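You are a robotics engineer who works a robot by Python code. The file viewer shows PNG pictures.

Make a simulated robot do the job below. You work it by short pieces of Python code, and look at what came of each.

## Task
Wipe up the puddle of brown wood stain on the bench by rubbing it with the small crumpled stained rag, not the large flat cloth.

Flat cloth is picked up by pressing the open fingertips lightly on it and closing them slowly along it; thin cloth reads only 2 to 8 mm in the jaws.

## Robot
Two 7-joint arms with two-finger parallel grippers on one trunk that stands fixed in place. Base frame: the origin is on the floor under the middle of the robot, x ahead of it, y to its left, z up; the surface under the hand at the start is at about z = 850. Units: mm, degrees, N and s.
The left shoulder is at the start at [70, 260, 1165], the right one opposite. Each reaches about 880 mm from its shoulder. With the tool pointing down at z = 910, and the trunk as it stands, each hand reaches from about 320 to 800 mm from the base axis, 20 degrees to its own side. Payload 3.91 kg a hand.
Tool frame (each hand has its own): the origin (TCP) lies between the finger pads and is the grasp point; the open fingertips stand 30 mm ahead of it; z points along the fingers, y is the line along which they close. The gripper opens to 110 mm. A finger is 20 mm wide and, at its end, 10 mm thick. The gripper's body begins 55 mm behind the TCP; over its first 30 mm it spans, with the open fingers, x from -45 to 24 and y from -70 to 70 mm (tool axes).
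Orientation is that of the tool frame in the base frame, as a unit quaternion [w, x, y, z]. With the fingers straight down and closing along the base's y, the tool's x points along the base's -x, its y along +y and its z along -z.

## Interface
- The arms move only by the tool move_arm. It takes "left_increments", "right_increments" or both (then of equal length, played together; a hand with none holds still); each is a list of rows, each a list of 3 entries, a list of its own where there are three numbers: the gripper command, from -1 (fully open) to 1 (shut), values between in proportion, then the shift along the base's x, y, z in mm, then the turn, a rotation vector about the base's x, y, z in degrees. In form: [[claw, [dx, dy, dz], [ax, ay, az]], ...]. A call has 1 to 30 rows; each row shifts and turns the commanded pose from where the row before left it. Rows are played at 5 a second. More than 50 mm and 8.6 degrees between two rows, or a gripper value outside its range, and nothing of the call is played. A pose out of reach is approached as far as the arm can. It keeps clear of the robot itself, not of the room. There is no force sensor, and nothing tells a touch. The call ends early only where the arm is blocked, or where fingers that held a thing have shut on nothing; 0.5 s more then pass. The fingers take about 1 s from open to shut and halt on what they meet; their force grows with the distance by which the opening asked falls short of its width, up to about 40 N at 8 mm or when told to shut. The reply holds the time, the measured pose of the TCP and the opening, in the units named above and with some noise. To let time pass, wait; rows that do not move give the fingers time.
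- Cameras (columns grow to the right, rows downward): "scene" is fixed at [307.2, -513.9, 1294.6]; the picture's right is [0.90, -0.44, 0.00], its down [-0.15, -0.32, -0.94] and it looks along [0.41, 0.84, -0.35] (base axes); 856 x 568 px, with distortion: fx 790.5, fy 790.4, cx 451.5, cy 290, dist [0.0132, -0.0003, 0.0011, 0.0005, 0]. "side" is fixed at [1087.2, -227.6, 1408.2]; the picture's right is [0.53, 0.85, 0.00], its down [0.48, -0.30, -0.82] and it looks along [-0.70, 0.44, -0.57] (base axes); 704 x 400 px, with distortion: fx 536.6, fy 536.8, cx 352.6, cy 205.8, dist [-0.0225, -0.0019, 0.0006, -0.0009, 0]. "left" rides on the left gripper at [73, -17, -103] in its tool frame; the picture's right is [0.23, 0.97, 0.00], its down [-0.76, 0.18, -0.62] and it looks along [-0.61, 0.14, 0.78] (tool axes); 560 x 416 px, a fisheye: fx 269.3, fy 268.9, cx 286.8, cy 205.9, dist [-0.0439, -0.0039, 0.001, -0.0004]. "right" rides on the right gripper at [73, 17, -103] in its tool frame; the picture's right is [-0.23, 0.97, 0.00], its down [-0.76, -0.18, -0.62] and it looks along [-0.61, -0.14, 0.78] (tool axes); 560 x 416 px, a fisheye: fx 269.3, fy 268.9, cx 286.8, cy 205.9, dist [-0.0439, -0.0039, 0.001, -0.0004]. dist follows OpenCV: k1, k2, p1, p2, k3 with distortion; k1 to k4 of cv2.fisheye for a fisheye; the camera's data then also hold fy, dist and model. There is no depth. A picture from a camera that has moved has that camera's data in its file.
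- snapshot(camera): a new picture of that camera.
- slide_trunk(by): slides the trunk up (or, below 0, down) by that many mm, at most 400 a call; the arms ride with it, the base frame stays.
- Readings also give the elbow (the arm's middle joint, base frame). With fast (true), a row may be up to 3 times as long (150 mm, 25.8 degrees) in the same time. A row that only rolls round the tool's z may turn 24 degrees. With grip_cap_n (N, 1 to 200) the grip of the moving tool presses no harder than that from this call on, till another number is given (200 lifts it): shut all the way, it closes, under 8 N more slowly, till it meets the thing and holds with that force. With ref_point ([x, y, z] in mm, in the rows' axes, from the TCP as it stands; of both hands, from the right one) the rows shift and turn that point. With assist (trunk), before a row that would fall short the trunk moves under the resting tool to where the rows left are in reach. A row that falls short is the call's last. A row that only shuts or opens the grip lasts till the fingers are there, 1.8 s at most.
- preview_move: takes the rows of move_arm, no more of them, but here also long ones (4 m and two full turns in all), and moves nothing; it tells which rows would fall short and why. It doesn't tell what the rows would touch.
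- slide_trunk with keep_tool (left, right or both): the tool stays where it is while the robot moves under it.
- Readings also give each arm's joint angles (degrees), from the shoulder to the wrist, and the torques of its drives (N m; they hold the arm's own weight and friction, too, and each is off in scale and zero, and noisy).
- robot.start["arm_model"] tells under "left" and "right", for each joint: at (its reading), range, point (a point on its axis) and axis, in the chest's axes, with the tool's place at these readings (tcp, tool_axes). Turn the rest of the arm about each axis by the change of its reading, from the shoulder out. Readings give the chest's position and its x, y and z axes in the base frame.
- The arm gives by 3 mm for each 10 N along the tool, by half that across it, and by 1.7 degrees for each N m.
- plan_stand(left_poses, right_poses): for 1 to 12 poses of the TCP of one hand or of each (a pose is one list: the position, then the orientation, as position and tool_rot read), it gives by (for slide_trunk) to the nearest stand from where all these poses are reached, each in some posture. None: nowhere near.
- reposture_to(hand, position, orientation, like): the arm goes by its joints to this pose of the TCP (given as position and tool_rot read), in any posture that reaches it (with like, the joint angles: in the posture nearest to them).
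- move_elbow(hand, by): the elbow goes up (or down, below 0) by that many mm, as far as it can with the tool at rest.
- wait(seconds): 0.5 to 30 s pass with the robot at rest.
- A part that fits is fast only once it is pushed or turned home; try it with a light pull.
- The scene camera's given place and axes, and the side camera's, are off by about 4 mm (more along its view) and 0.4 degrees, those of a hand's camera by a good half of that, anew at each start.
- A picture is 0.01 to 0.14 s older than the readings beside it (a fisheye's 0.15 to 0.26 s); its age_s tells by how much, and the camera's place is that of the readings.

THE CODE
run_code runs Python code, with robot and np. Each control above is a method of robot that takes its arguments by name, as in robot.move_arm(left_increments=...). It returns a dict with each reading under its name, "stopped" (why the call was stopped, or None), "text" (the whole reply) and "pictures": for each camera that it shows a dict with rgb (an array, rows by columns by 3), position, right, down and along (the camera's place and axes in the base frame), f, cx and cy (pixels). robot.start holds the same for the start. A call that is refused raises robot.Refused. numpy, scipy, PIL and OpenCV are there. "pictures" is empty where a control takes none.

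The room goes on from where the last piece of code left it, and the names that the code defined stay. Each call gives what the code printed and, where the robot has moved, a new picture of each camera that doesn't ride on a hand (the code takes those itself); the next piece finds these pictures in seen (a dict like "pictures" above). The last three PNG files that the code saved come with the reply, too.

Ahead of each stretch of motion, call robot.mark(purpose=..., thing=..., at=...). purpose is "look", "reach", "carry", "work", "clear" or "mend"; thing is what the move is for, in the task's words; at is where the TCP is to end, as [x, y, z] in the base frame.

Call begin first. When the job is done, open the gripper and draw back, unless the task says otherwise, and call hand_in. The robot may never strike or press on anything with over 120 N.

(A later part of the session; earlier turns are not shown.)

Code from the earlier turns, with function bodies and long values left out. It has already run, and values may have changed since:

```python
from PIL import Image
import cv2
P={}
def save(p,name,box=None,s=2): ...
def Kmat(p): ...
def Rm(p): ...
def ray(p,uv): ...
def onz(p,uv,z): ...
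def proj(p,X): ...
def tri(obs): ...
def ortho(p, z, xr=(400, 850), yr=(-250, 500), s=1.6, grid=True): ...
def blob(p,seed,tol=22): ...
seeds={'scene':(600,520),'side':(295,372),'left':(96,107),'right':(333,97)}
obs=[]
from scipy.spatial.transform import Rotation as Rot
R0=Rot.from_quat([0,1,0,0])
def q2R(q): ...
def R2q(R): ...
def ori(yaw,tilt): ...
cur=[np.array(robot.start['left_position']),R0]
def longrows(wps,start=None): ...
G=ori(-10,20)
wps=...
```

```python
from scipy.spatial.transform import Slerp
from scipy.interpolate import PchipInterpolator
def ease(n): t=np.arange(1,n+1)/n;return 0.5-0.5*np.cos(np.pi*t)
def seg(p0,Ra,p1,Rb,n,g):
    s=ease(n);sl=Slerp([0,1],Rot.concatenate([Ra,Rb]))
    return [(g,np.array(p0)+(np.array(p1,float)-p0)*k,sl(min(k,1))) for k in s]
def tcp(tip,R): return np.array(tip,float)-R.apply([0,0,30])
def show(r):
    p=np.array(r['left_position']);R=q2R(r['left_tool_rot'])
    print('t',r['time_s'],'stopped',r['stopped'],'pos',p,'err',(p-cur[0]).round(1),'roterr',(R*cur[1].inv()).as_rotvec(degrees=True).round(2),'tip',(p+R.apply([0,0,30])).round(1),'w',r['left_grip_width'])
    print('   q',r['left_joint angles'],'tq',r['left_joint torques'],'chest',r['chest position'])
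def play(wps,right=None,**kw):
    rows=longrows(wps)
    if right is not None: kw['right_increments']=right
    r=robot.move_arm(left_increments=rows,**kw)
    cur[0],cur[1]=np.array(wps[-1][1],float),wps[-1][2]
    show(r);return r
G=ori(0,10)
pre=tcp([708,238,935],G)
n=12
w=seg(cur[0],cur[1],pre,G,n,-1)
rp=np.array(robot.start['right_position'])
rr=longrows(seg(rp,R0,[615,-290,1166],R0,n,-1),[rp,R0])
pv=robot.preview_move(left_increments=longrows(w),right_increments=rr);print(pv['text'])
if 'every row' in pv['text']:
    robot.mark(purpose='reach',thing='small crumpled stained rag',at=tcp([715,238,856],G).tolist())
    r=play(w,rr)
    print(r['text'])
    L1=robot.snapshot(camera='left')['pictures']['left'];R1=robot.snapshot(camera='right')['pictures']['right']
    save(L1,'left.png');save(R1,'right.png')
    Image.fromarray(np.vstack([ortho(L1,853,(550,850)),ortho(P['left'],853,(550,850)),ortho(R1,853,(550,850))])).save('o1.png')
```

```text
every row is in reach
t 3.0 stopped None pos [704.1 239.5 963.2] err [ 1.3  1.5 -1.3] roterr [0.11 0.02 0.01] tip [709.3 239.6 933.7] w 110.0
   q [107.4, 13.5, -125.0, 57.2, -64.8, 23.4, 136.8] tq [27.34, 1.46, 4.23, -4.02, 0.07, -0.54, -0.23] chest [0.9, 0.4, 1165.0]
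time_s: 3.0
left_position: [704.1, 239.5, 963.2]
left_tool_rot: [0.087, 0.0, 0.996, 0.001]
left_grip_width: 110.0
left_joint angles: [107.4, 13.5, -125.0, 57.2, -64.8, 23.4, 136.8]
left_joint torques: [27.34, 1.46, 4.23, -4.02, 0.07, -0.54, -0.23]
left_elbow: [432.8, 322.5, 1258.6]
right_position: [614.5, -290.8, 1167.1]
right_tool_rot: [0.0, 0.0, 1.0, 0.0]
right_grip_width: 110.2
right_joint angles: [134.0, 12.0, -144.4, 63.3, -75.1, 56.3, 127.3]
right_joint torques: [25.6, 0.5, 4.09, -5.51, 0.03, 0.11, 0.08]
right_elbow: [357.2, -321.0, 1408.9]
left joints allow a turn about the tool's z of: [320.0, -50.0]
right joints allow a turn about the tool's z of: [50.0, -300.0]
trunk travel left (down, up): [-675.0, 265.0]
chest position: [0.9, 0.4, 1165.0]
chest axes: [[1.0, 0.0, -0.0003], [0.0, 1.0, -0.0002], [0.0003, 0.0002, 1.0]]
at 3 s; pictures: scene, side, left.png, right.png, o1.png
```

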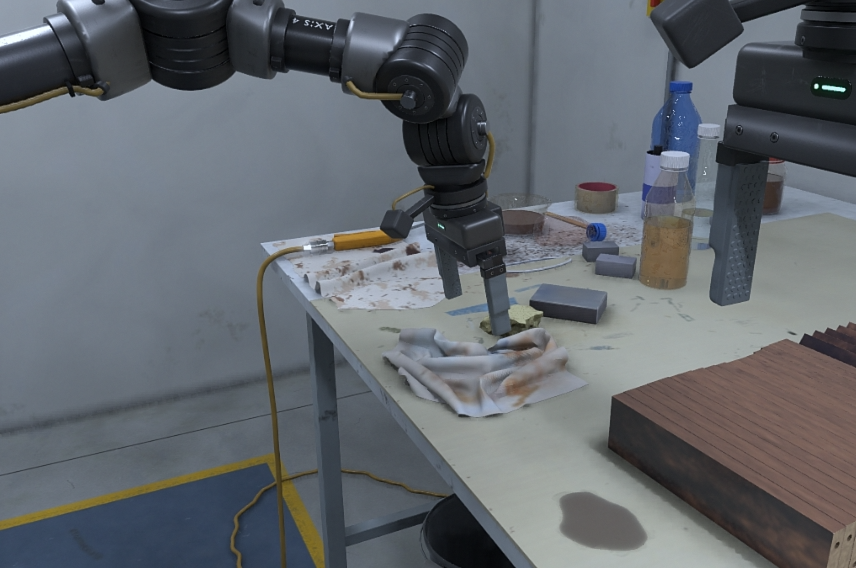

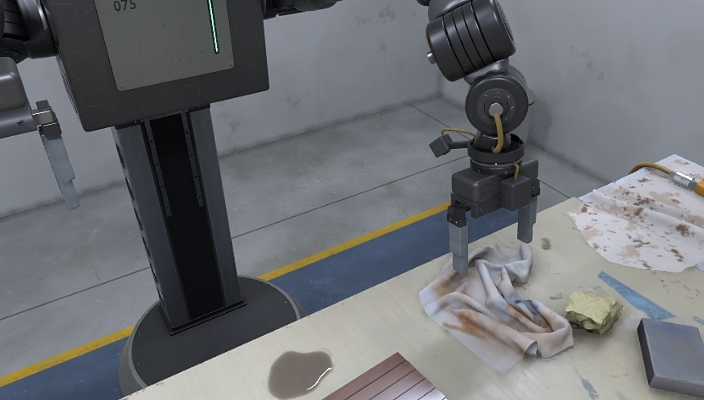

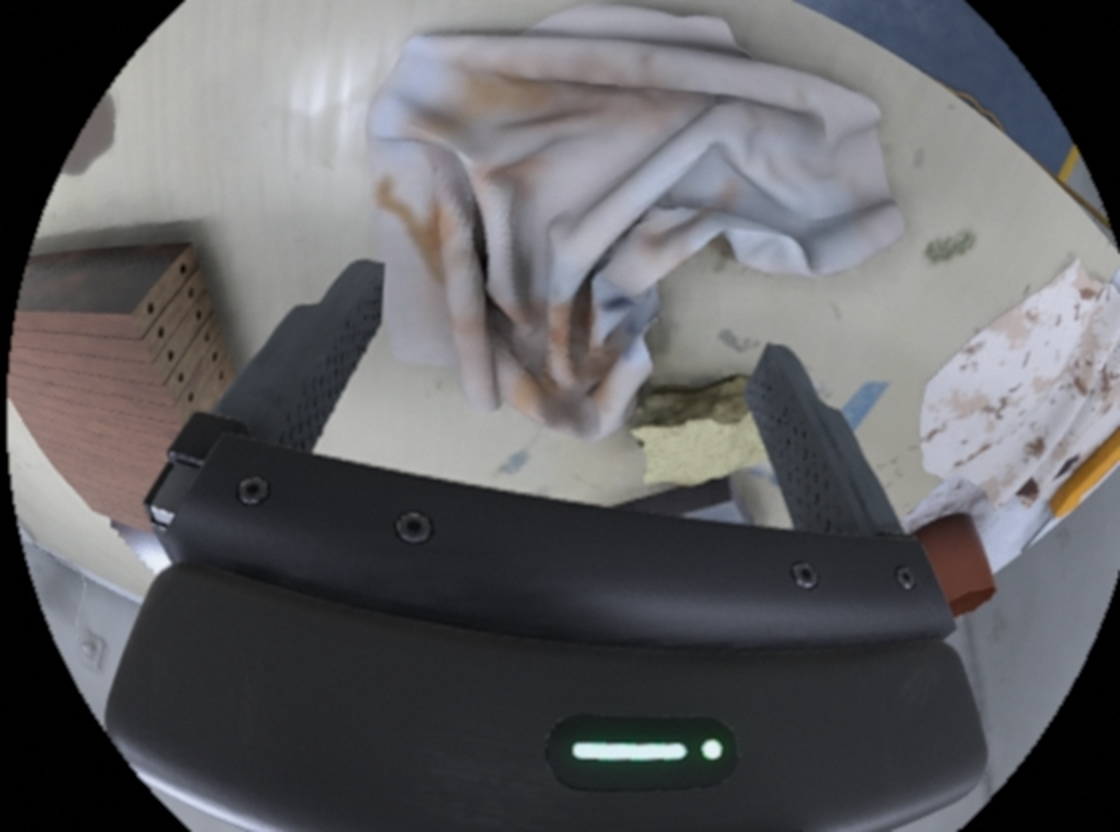

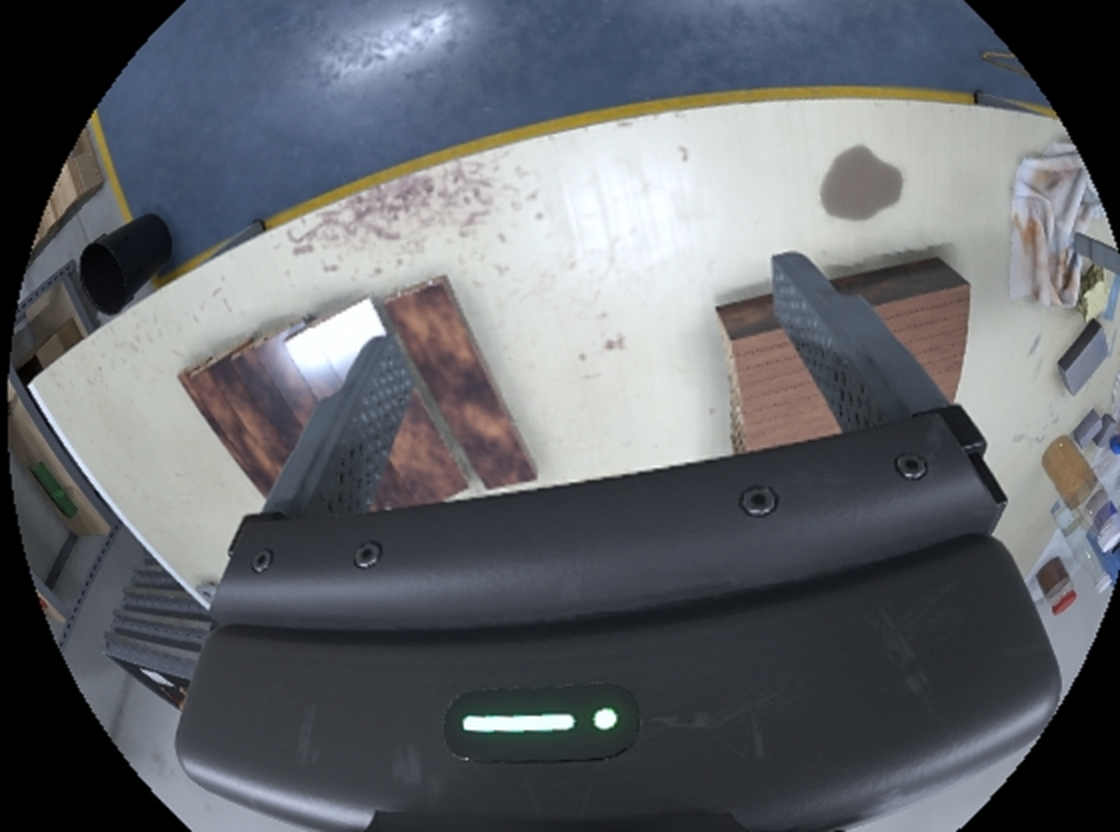

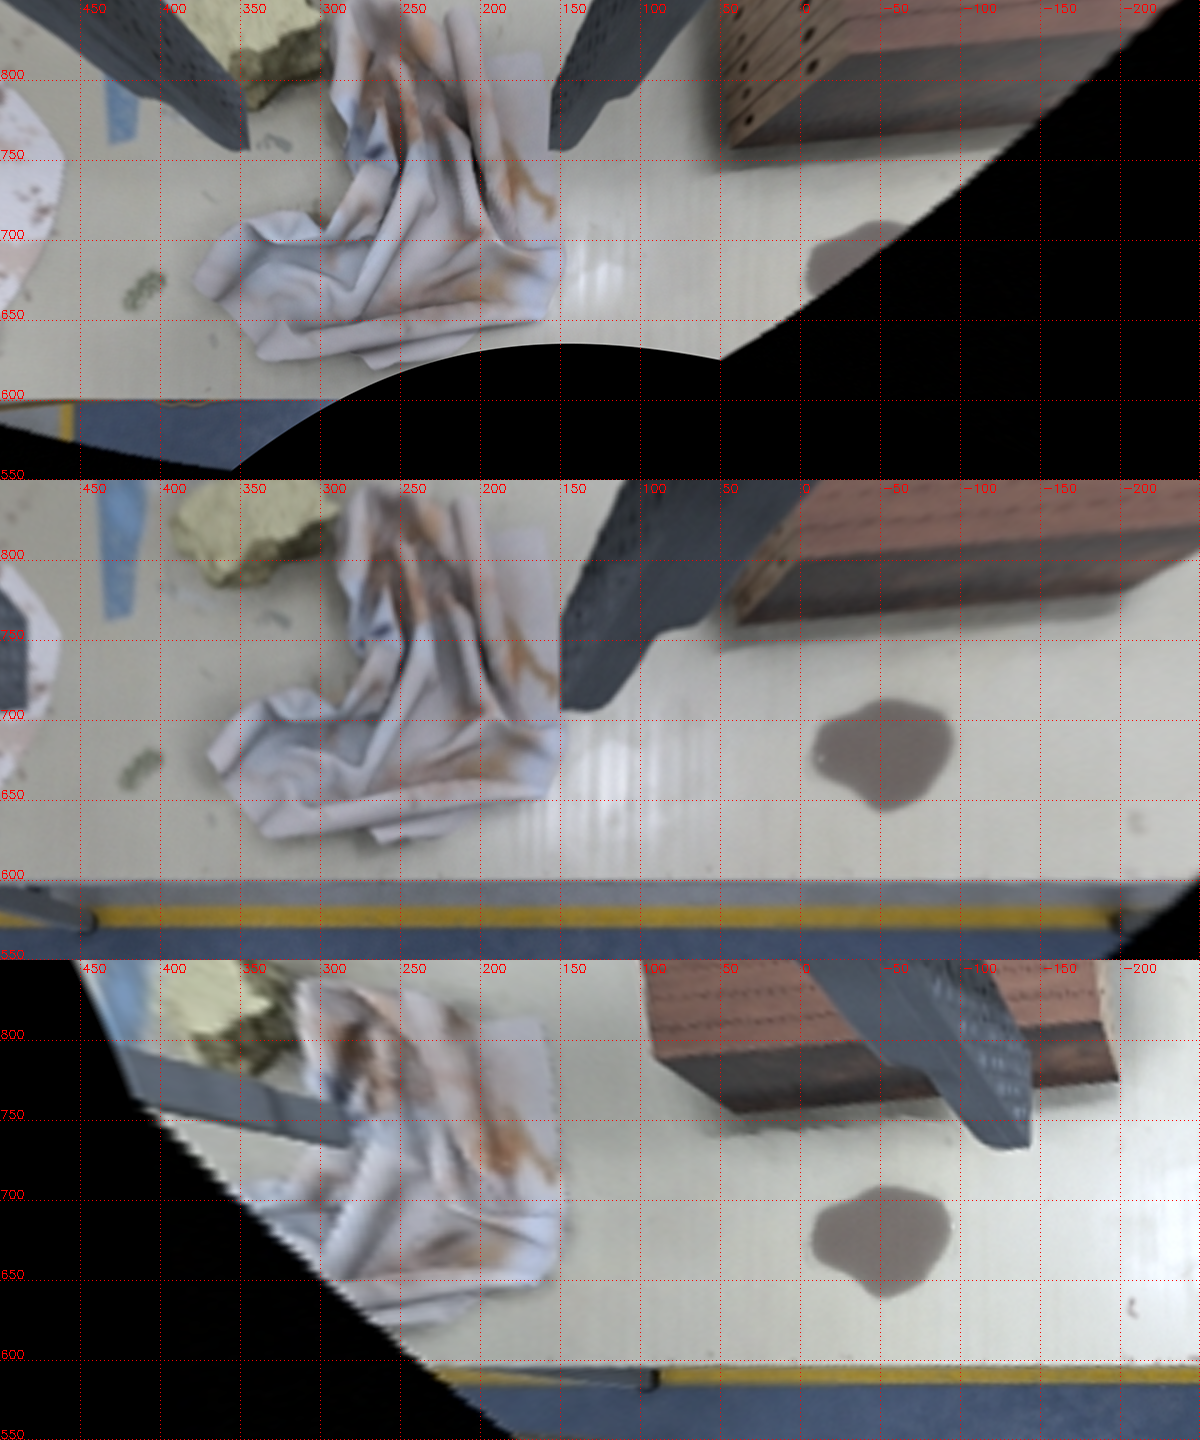

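```python
views={'scene':P['scene'],'side':P['side'],'L0':P['left'],'L1':L1,'R0':P['right'],'R1':R1}
feats={'green':(668,412),'grey':(762,331),'blue':(890,237),'ragc':(815,165),'blk':(758,42),'red':(633,-205),'tape':(765,428)}
rows=[]
for vn,p in views.items():
    row=[]
    for fn,(x,y) in feats.items():
        im=ortho(p,852,(x-30,x+30),(y-30,y+30),3,False)[:180,:180].copy()
        im[90,::3]=(255,0,0);im[::3,90]=(255,0,0);cv2.putText(im,vn+' '+fn,(2,12),0,.4,(255,0,0));im[0]=0;im[:,0]=0
        row.append(im)
    rows.append(np.hstack(row))
Image.fromarray(np.vstack(rows)).save('f.png')
# finger tips drawn in the cameras
pos=np.array(r['left_position']);RR=q2R(r['left_tool_rot'])
pts=np.array([[sx*10,sy*yy,30] for sx in(-1,1) for sy in(-1,1) for yy in(55,65)])
Wp=pos+RR.apply(pts)
ims=[]
for p in [seen['scene'],seen['side'],L1]:
    uv=proj(p,Wp);c=uv.mean(0).astype(int);h=(60 if p is not L1 else 120);s=1080//(2*h) if p is not L1 else 4.5
    im=cv2.resize(p['rgb'][c[1]-h//2:c[1]+h//2,c[0]-h:c[0]+h],None,fx=s,fy=s,interpolation=cv2.INTER_CUBIC)
    for u in uv: cv2.circle(im,(int((u[0]-c[0]+h+.5)*s),int((u[1]-c[1]+h//2+.5)*s)),3,(255,0,0),-1)
    ims.append(im)
Image.fromarray(np.vstack(ims)).save('g.png')
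S1=dict(seen)
```

```text
at 3 s; pictures: f.png, g.png
```

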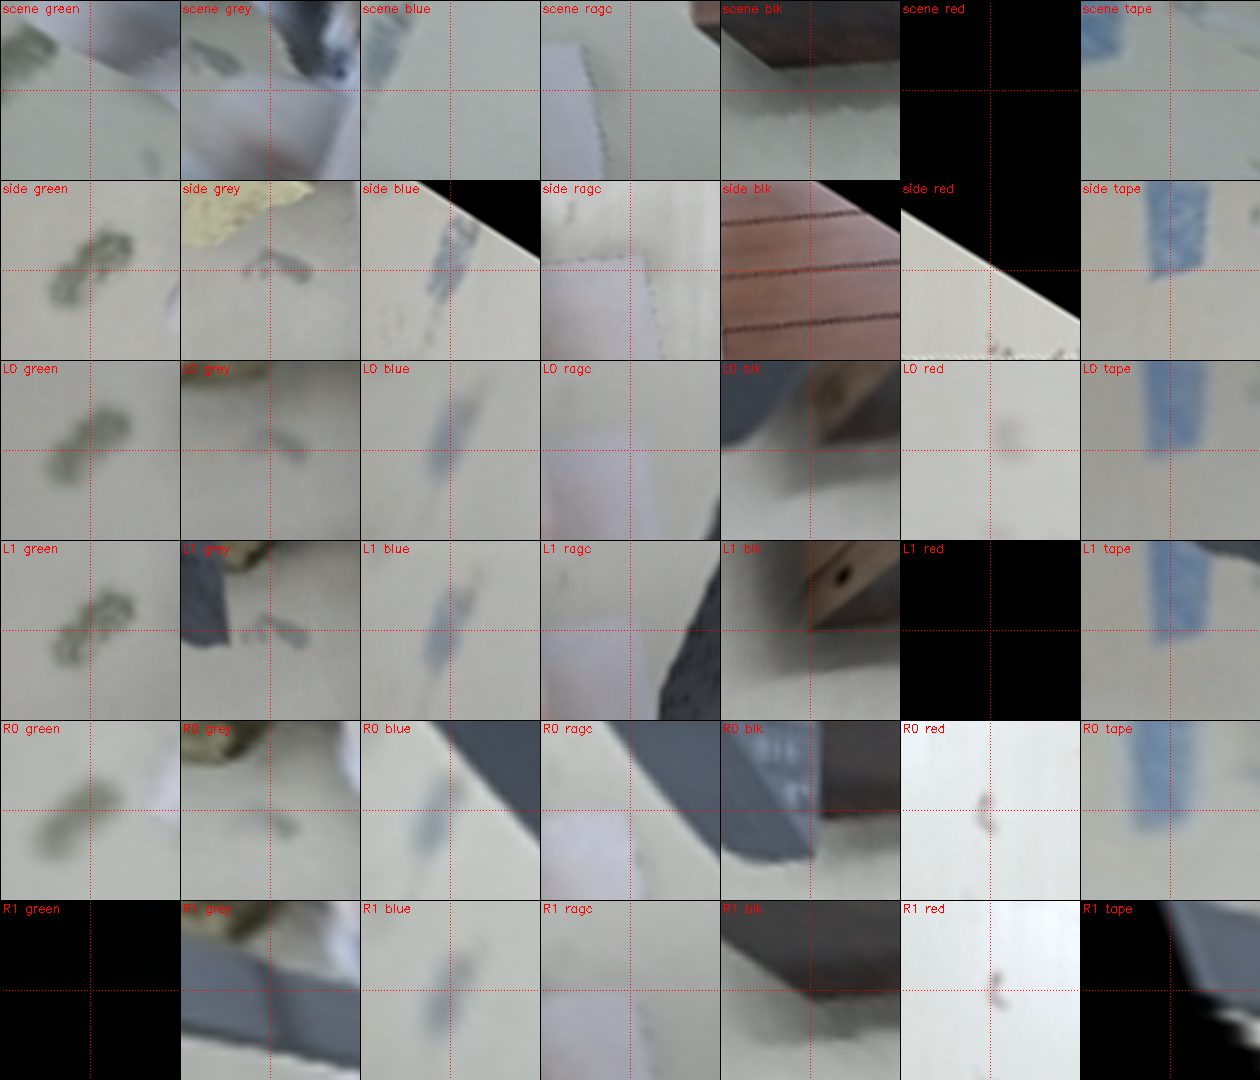

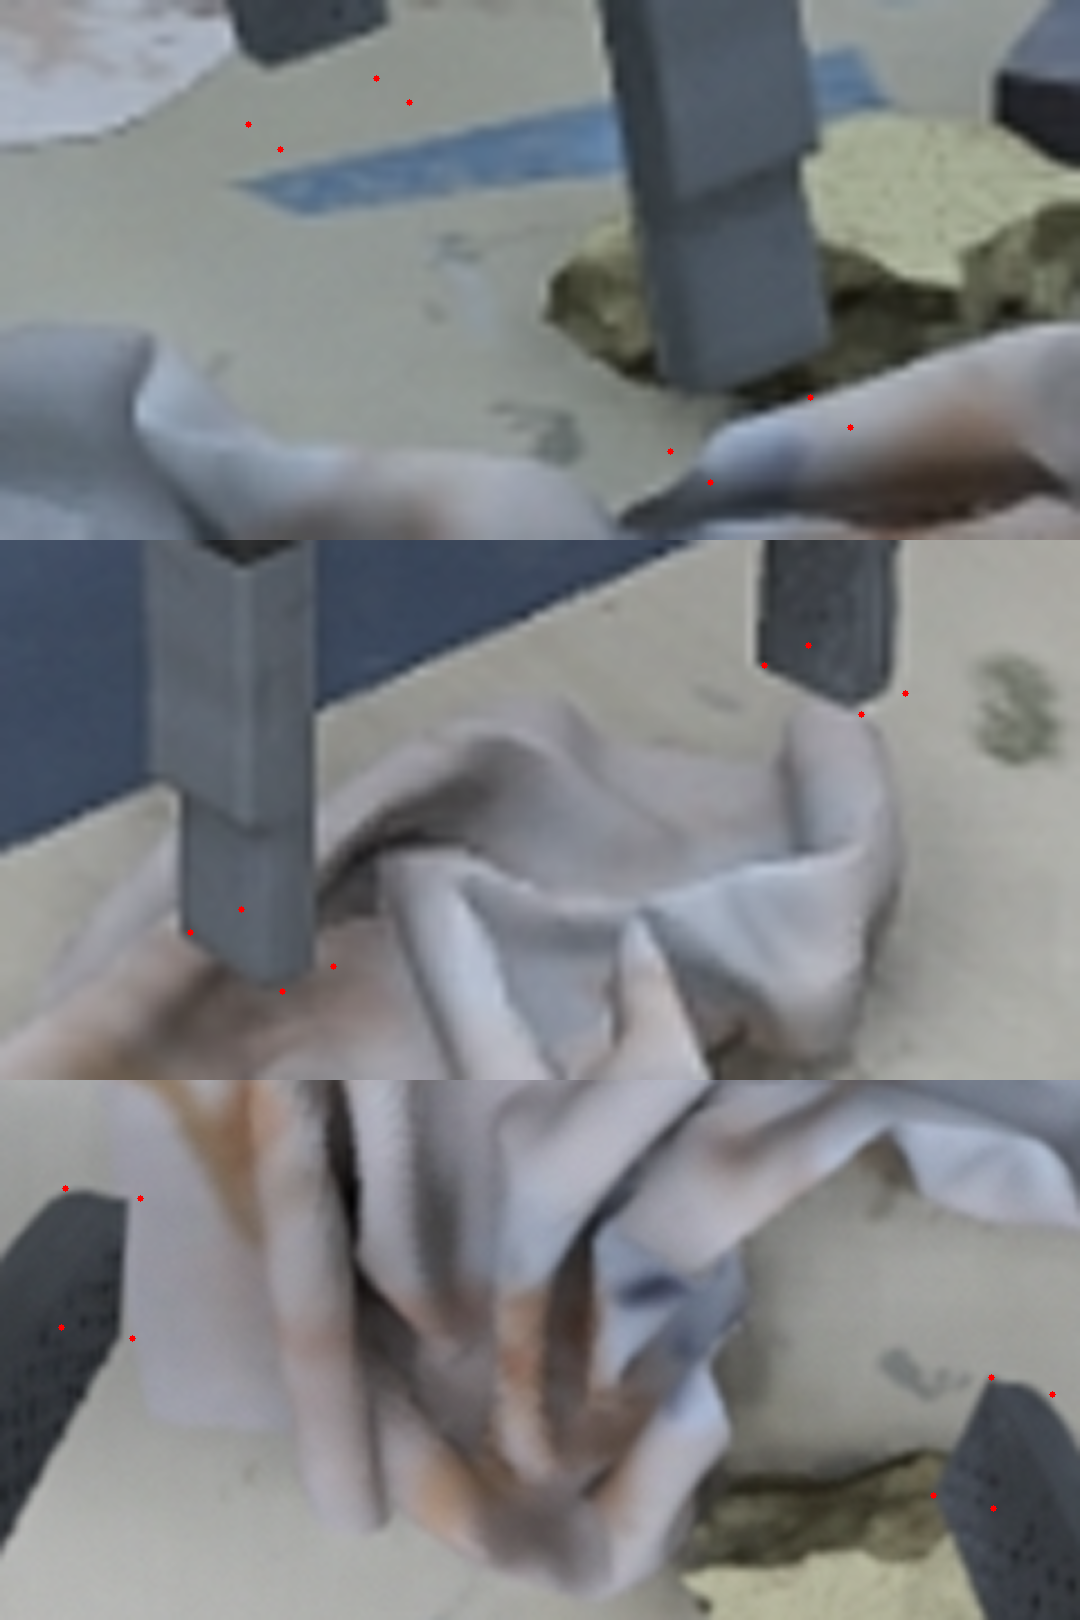

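```python
gp=tcp([718,230,854],G)
robot.mark(purpose='reach',thing='small crumpled stained rag',at=gp.tolist())
r=play(seg(cur[0],cur[1],gp,G,8,-1))
L2=robot.snapshot(camera='left')['pictures']['left'];save(L2,'left.png')
save(robot.snapshot(camera='side')['pictures']['side'],'side.png',(400,200,704,400),4)
```

```text
t 4.9 stopped None pos [714.  231.3 882.9] err [ 1.2  1.3 -0.6] roterr [0.1  0.02 0.12] tip [719.2 231.4 853.4] w 110.0
   q [98.4, 11.1, -125.1, 50.9, -60.2, 19.9, 135.8] tq [28.57, 1.49, 3.63, -3.79, 0.0, -0.58, -0.22] chest [0.9, 0.1, 1164.9]
at 5 s; pictures: scene, side, left.png, side.png
```

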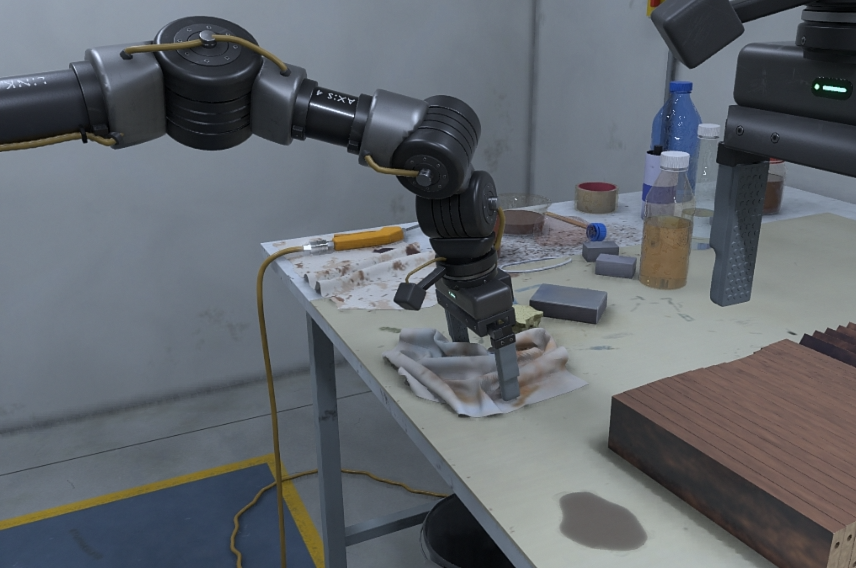

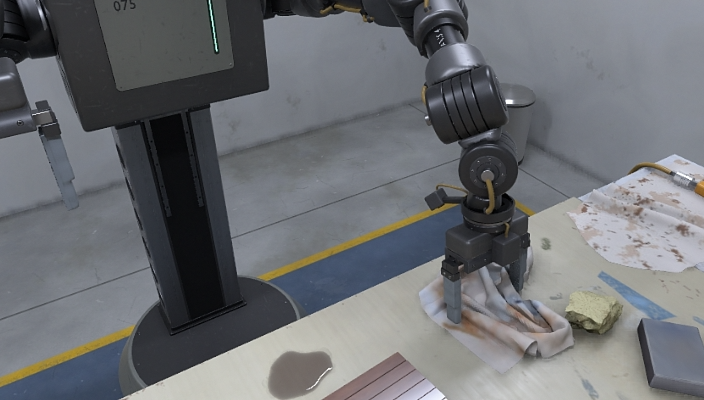

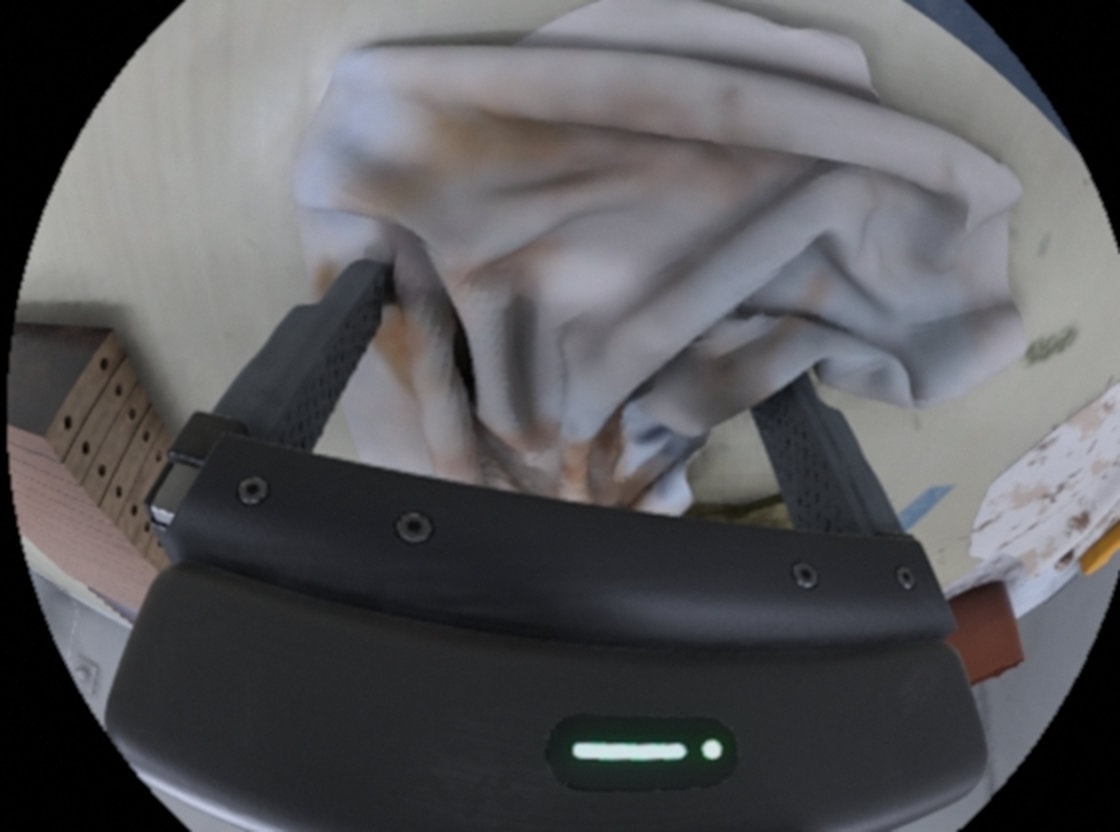

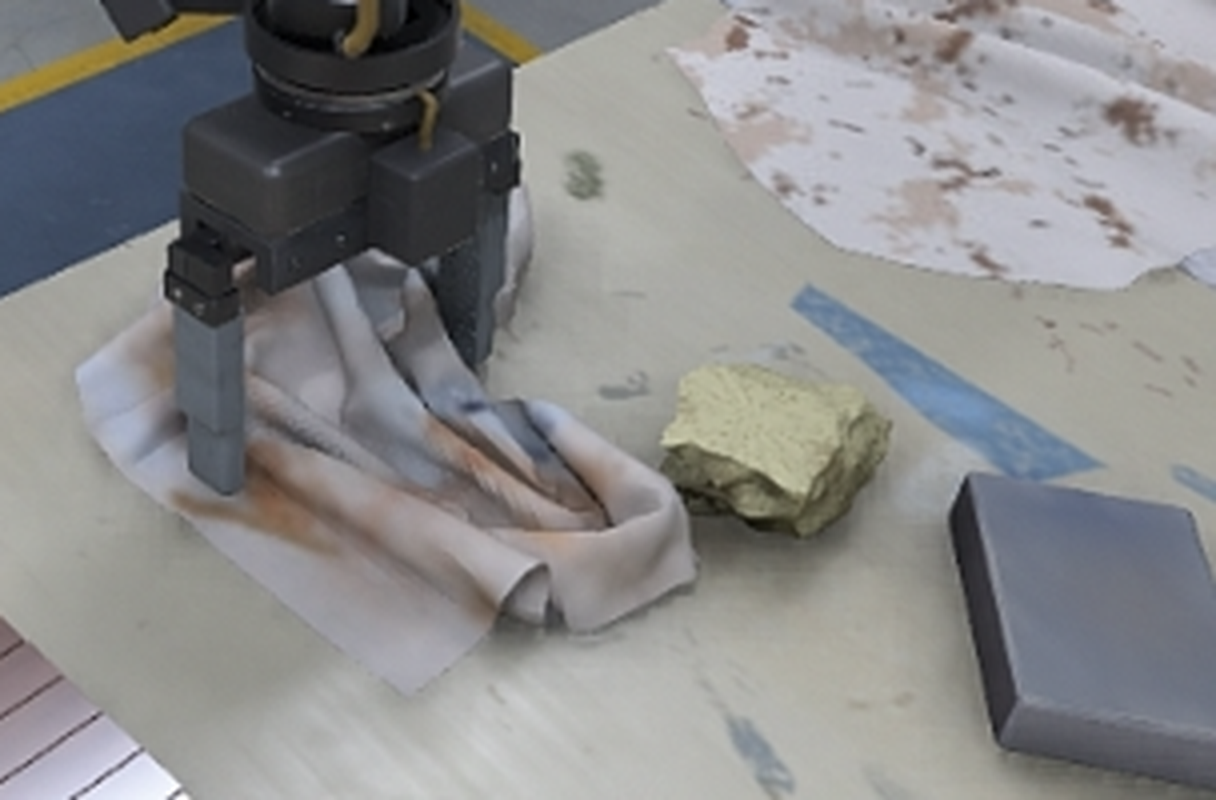

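```python
robot.mark(purpose='reach',thing='small crumpled stained rag',at=gp.tolist())
w=[(float(g),gp,G) for g in np.linspace(-1,1,11)[1:]]+[(1,gp,G)]
r=play(w)
L3=robot.snapshot(camera='left')['pictures']['left'];save(L3,'left.png')
save(robot.snapshot(camera='side')['pictures']['side'],'side.png',(400,200,704,400),4)
```

```text
t 9.8 stopped None pos [713.7 231.4 883. ] err [ 0.9  1.4 -0.5] roterr [0.1  0.02 0.12] tip [718.9 231.5 853.5] w 4.1
   q [98.3, 11.0, -125.0, 50.7, -60.4, 20.0, 135.6] tq [27.78, 1.2, 3.54, -3.72, -0.05, -0.59, -0.26] chest [0.7, 0.1, 1164.9]
at 10 s; pictures: scene, side, left.png, side.png
```

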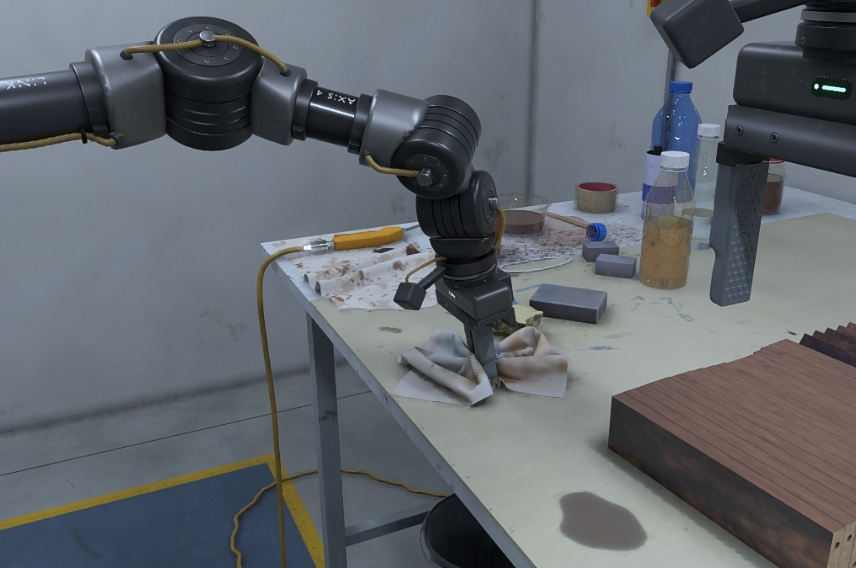

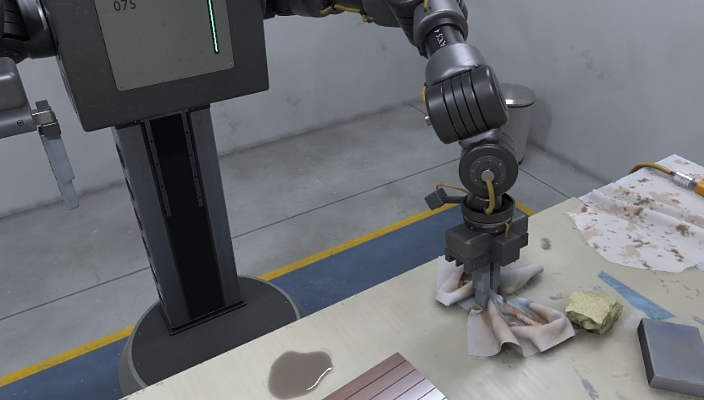

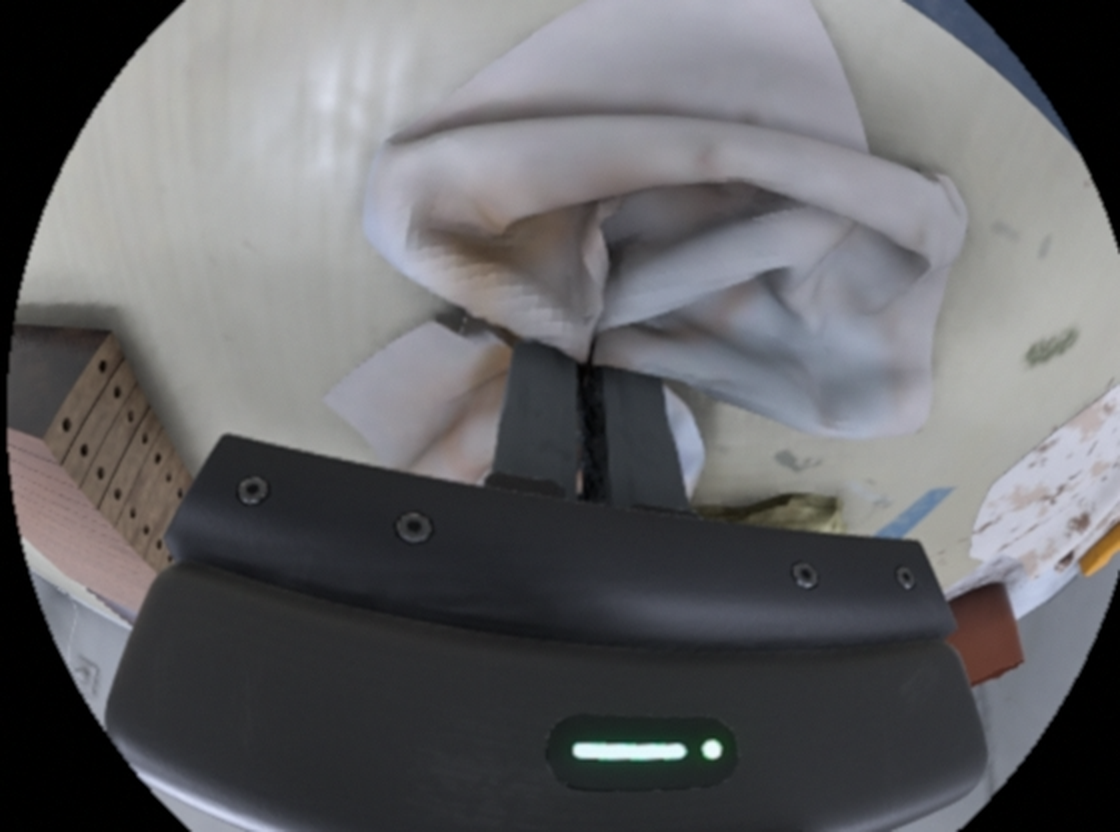

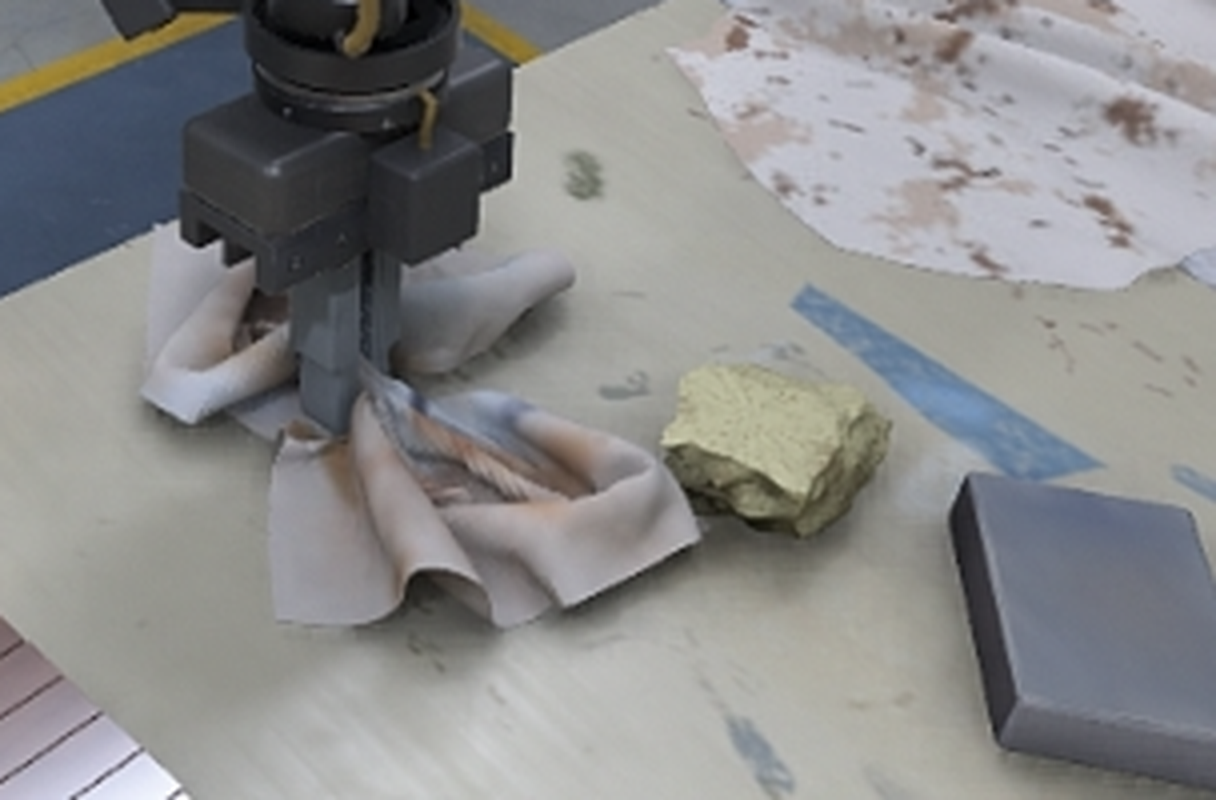

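```python
def ori2(az,tilt,yaw): return Rot.from_euler('z',az,degrees=True)*Rot.from_euler('y',-tilt,degrees=True)*Rot.from_euler('z',yaw-az,degrees=True)*R0
for tilt in [20,24,28,32]:
  for yaw in [-60,-75,-90]:
    W=ori2(-30,tilt,yaw)
    tips=[[675,70,990],[675,20,856],[675,-125,856],[705,-115,856],[705,10,856],[645,10,856],[645,-125,856]]
    wps=[(1,tcp([705,215,910],G),G)]+[(1,tcp(t,W),W) for t in tips]
    print(tilt,yaw,robot.preview_move(left_increments=longrows(wps))['text'][:200])
```

```text
20 -60 left hand would fall short: row 4, 5 (row 4: joint 2 at its end (1 is at the shoulder); short by 4.0 mm and 0.0 degrees; another posture of the arm reaches the last pose; with assist the robot looks f
20 -75 left hand would fall short: row 4, 5 (row 4: joint 2 at its end (1 is at the shoulder); short by 7.0 mm and 0.0 degrees; another posture of the arm reaches the last pose; with assist the robot looks f
20 -90 left hand would fall short: row 4, 5 (row 4: joint 2 at its end (1 is at the shoulder); short by 3.0 mm and 0.0 degrees; another posture of the arm reaches the last pose; with assist the robot looks f
24 -60 every row is in reach
24 -75 every row is in reach
24 -90 every row is in reach
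28 -60 every row is in reach
28 -75 every row is in reach
28 -90 every row is in reach
32 -60 every row is in reach
32 -75 every row is in reach
32 -90 every row is in reach
at 10 s; pictures: scene, side
```

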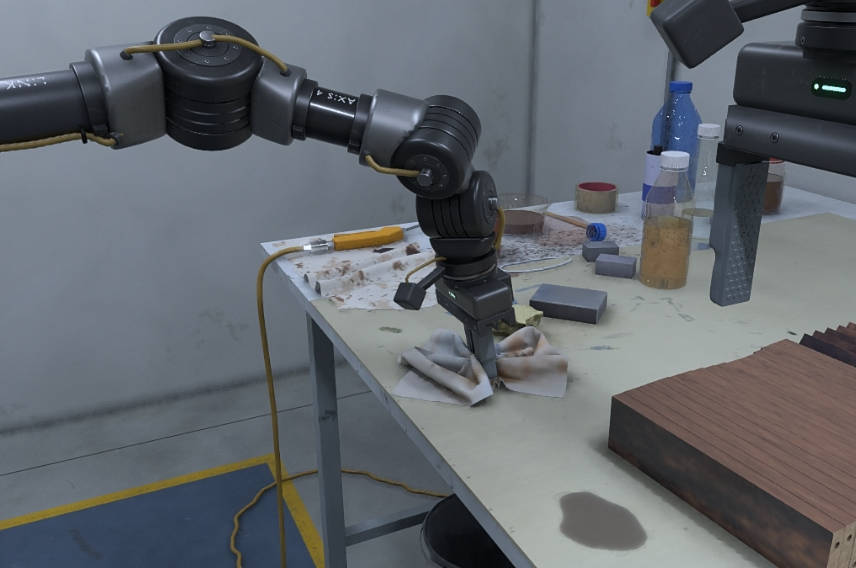

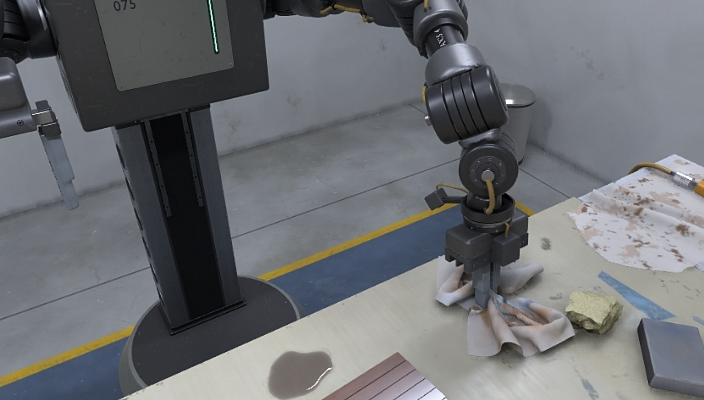

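```python
W=ori2(-30,26,-85)
from math import comb
def bez(ctrl,Ra,Rb,n,g,rs=None):
    ctrl=np.array(ctrl,float);m=len(ctrl)-1;sl=Slerp([0,1],Rot.concatenate([Ra,Rb]));out=[]
    for s in ease(n):
        t=sum(comb(m,i)*s**i*(1-s)**(m-i)*ctrl[i] for i in range(m+1));R=sl(min(s,1));out.append((g,tcp(t,R),R))
    return out
def curtip(): return cur[0]+cur[1].apply([0,0,30])
w=bez([curtip(),[700,215,950],[680,150,985],[675,75,985]],G,W,17,1)
pv=robot.preview_move(left_increments=longrows(w));print(pv['text'])
if 'every row' in pv['text']:
    robot.mark(purpose='carry',thing='small crumpled stained rag',at=w[-1][1].tolist())
    r=play(w)
def looks():
    global V
    V={c:robot.snapshot(camera=c)['pictures'][c] for c in ['scene','side','left','right']}
    save(V['left'],'left.png',None,1.6)
    a=Image.fromarray(V['scene']['rgb']).crop((420,288,780,568)).resize((1080,840),Image.LANCZOS);a.save('scene.png')
    b=Image.fromarray(V['side']['rgb']).crop((160,200,520,400)).resize((1080,600),Image.LANCZOS)
    c=Image.fromarray(V['right']['rgb']).crop((320,30,536,160)).resize((1080,650),Image.LANCZOS)
    Image.fromarray(np.vstack([np.array(b),np.array(c)])).save('side.png')
looks()
```

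```text
every row is in reach
t 13.5 stopped None pos [ 664.    82.1 1012.5] err [0.4 0.5 0.5] roterr [-0.07  0.17 -0.13] tip [675.3  75.5 985.5] w 4.1
   q [116.3, 12.1, -122.7, 84.3, -46.0, 10.0, 82.4] tq [24.48, 1.86, 5.48, -4.72, 0.44, -0.78, -0.32] chest [0.8, 0.1, 1165.1]
at 14 s; pictures: scene, side, left.png, scene.png, side.png
```

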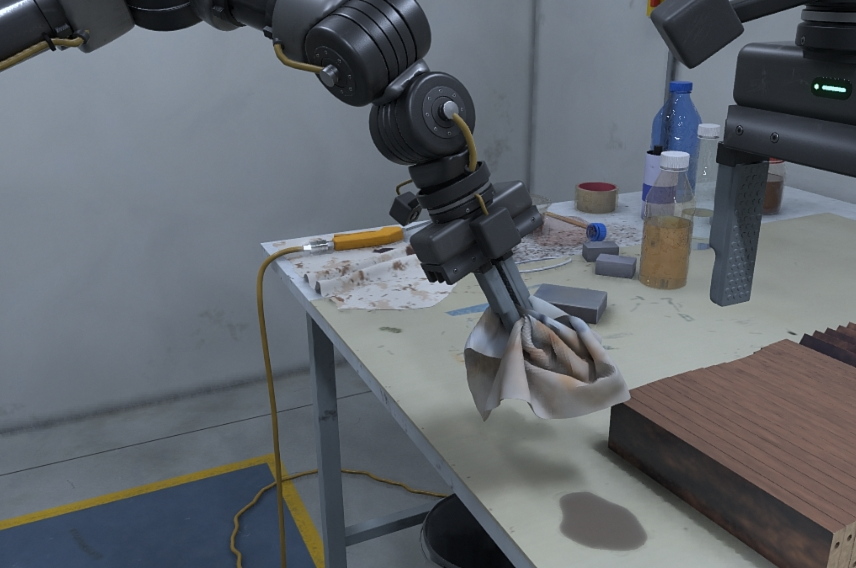

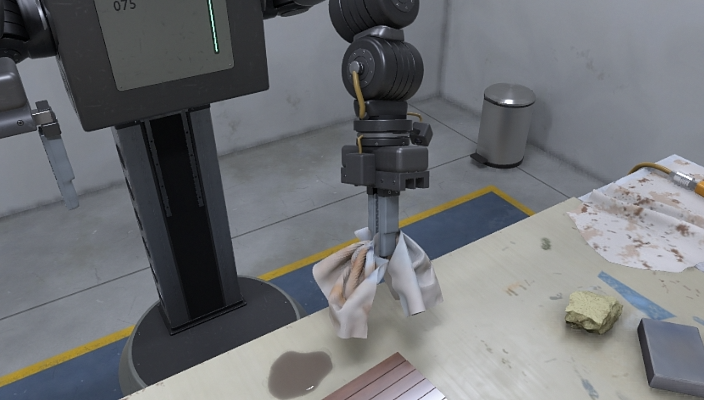

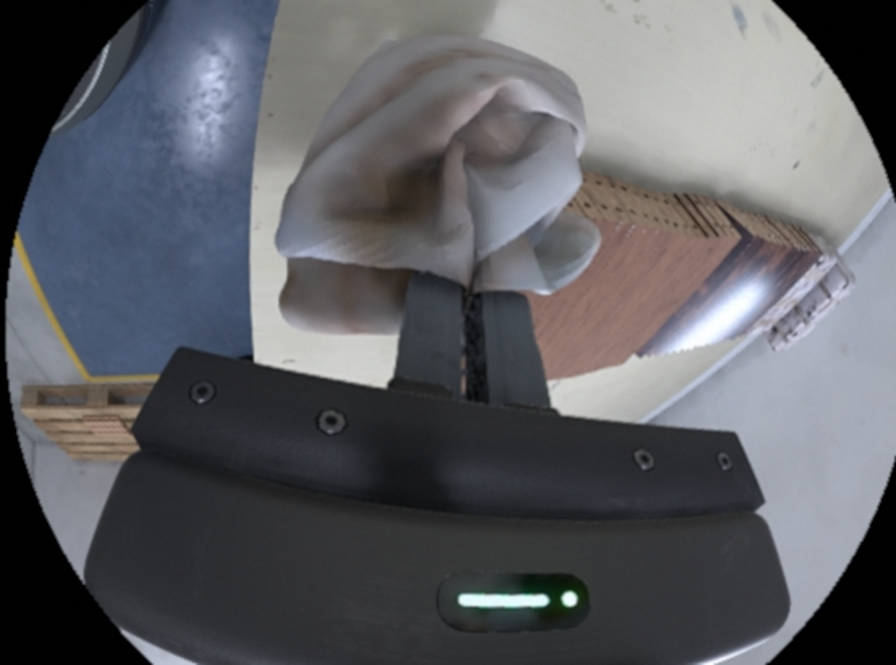

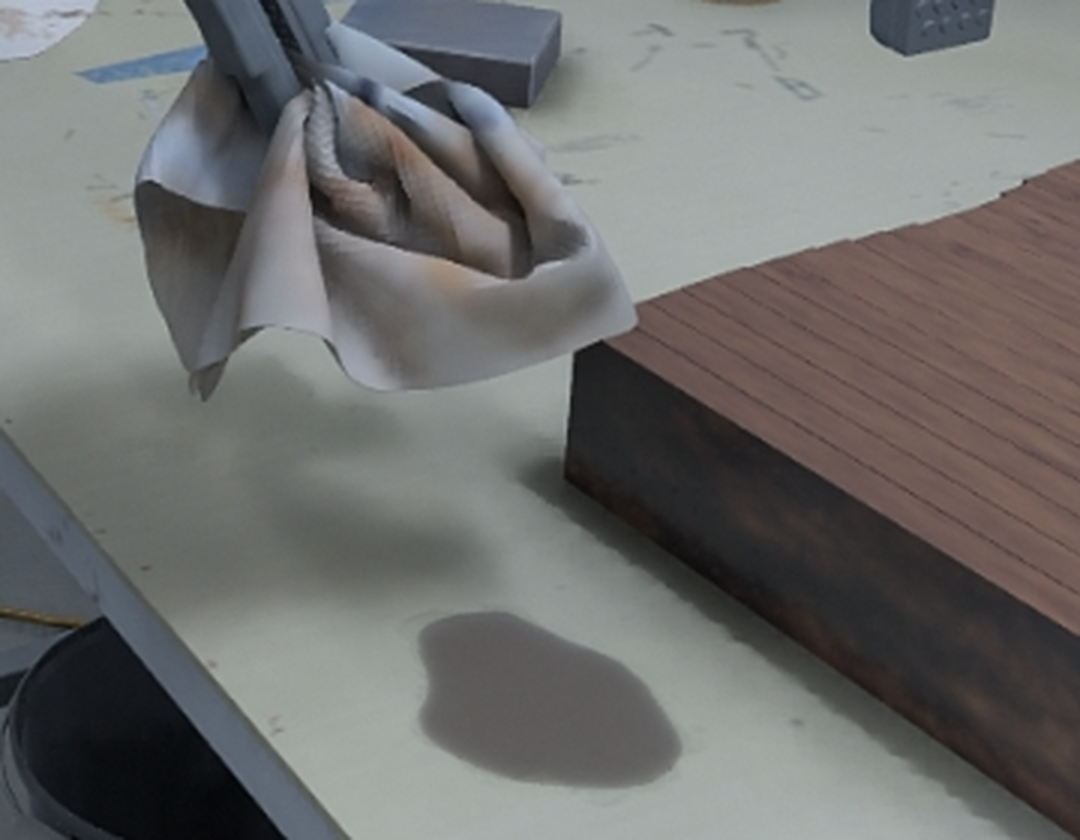

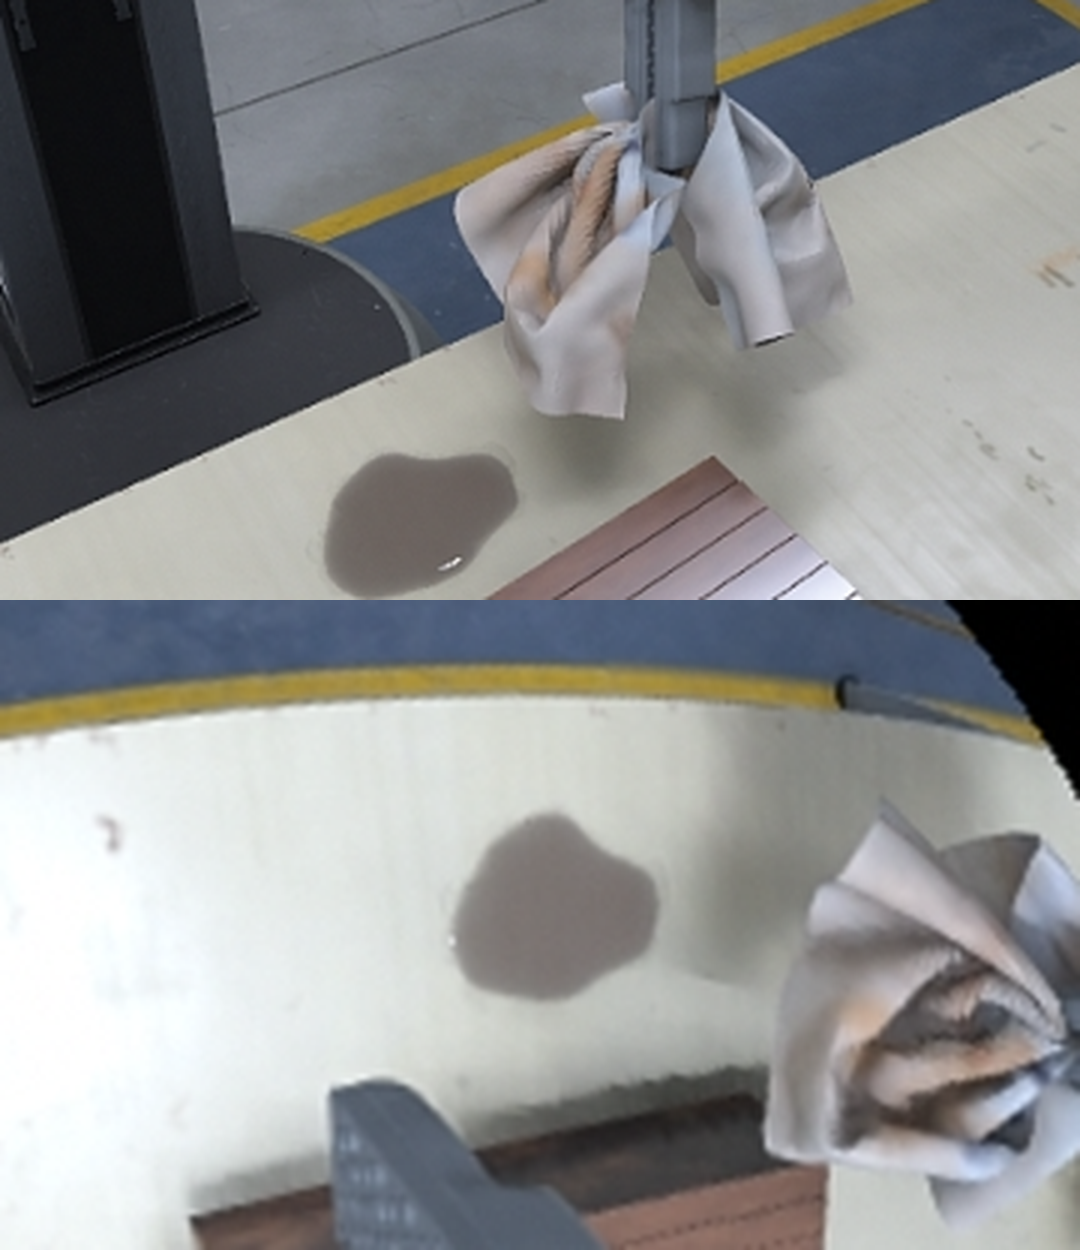

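```python
w=bez([curtip(),[675,70,905],[676,30,895],[676,-50,863]],W,W,13,1)
robot.mark(purpose='work',thing='puddle of brown wood stain',at=w[-1][1].tolist())
r=play(w);looks()
```

```text
t 16.9 stopped None pos [664.7 -42.7 889.3] err [ 0.1  0.7 -0.7] roterr [ 0.08 -0.3   0.04] tip [676.2 -49.2 862.4] w 4.1
   q [101.5, -6.1, -124.3, 68.0, -42.8, 3.4, 86.0] tq [25.57, 2.77, 5.33, -3.84, 0.29, -0.85, -0.31] chest [0.2, 0.1, 1163.8]
at 17 s; pictures: scene, side, left.png, scene.png, side.png
```

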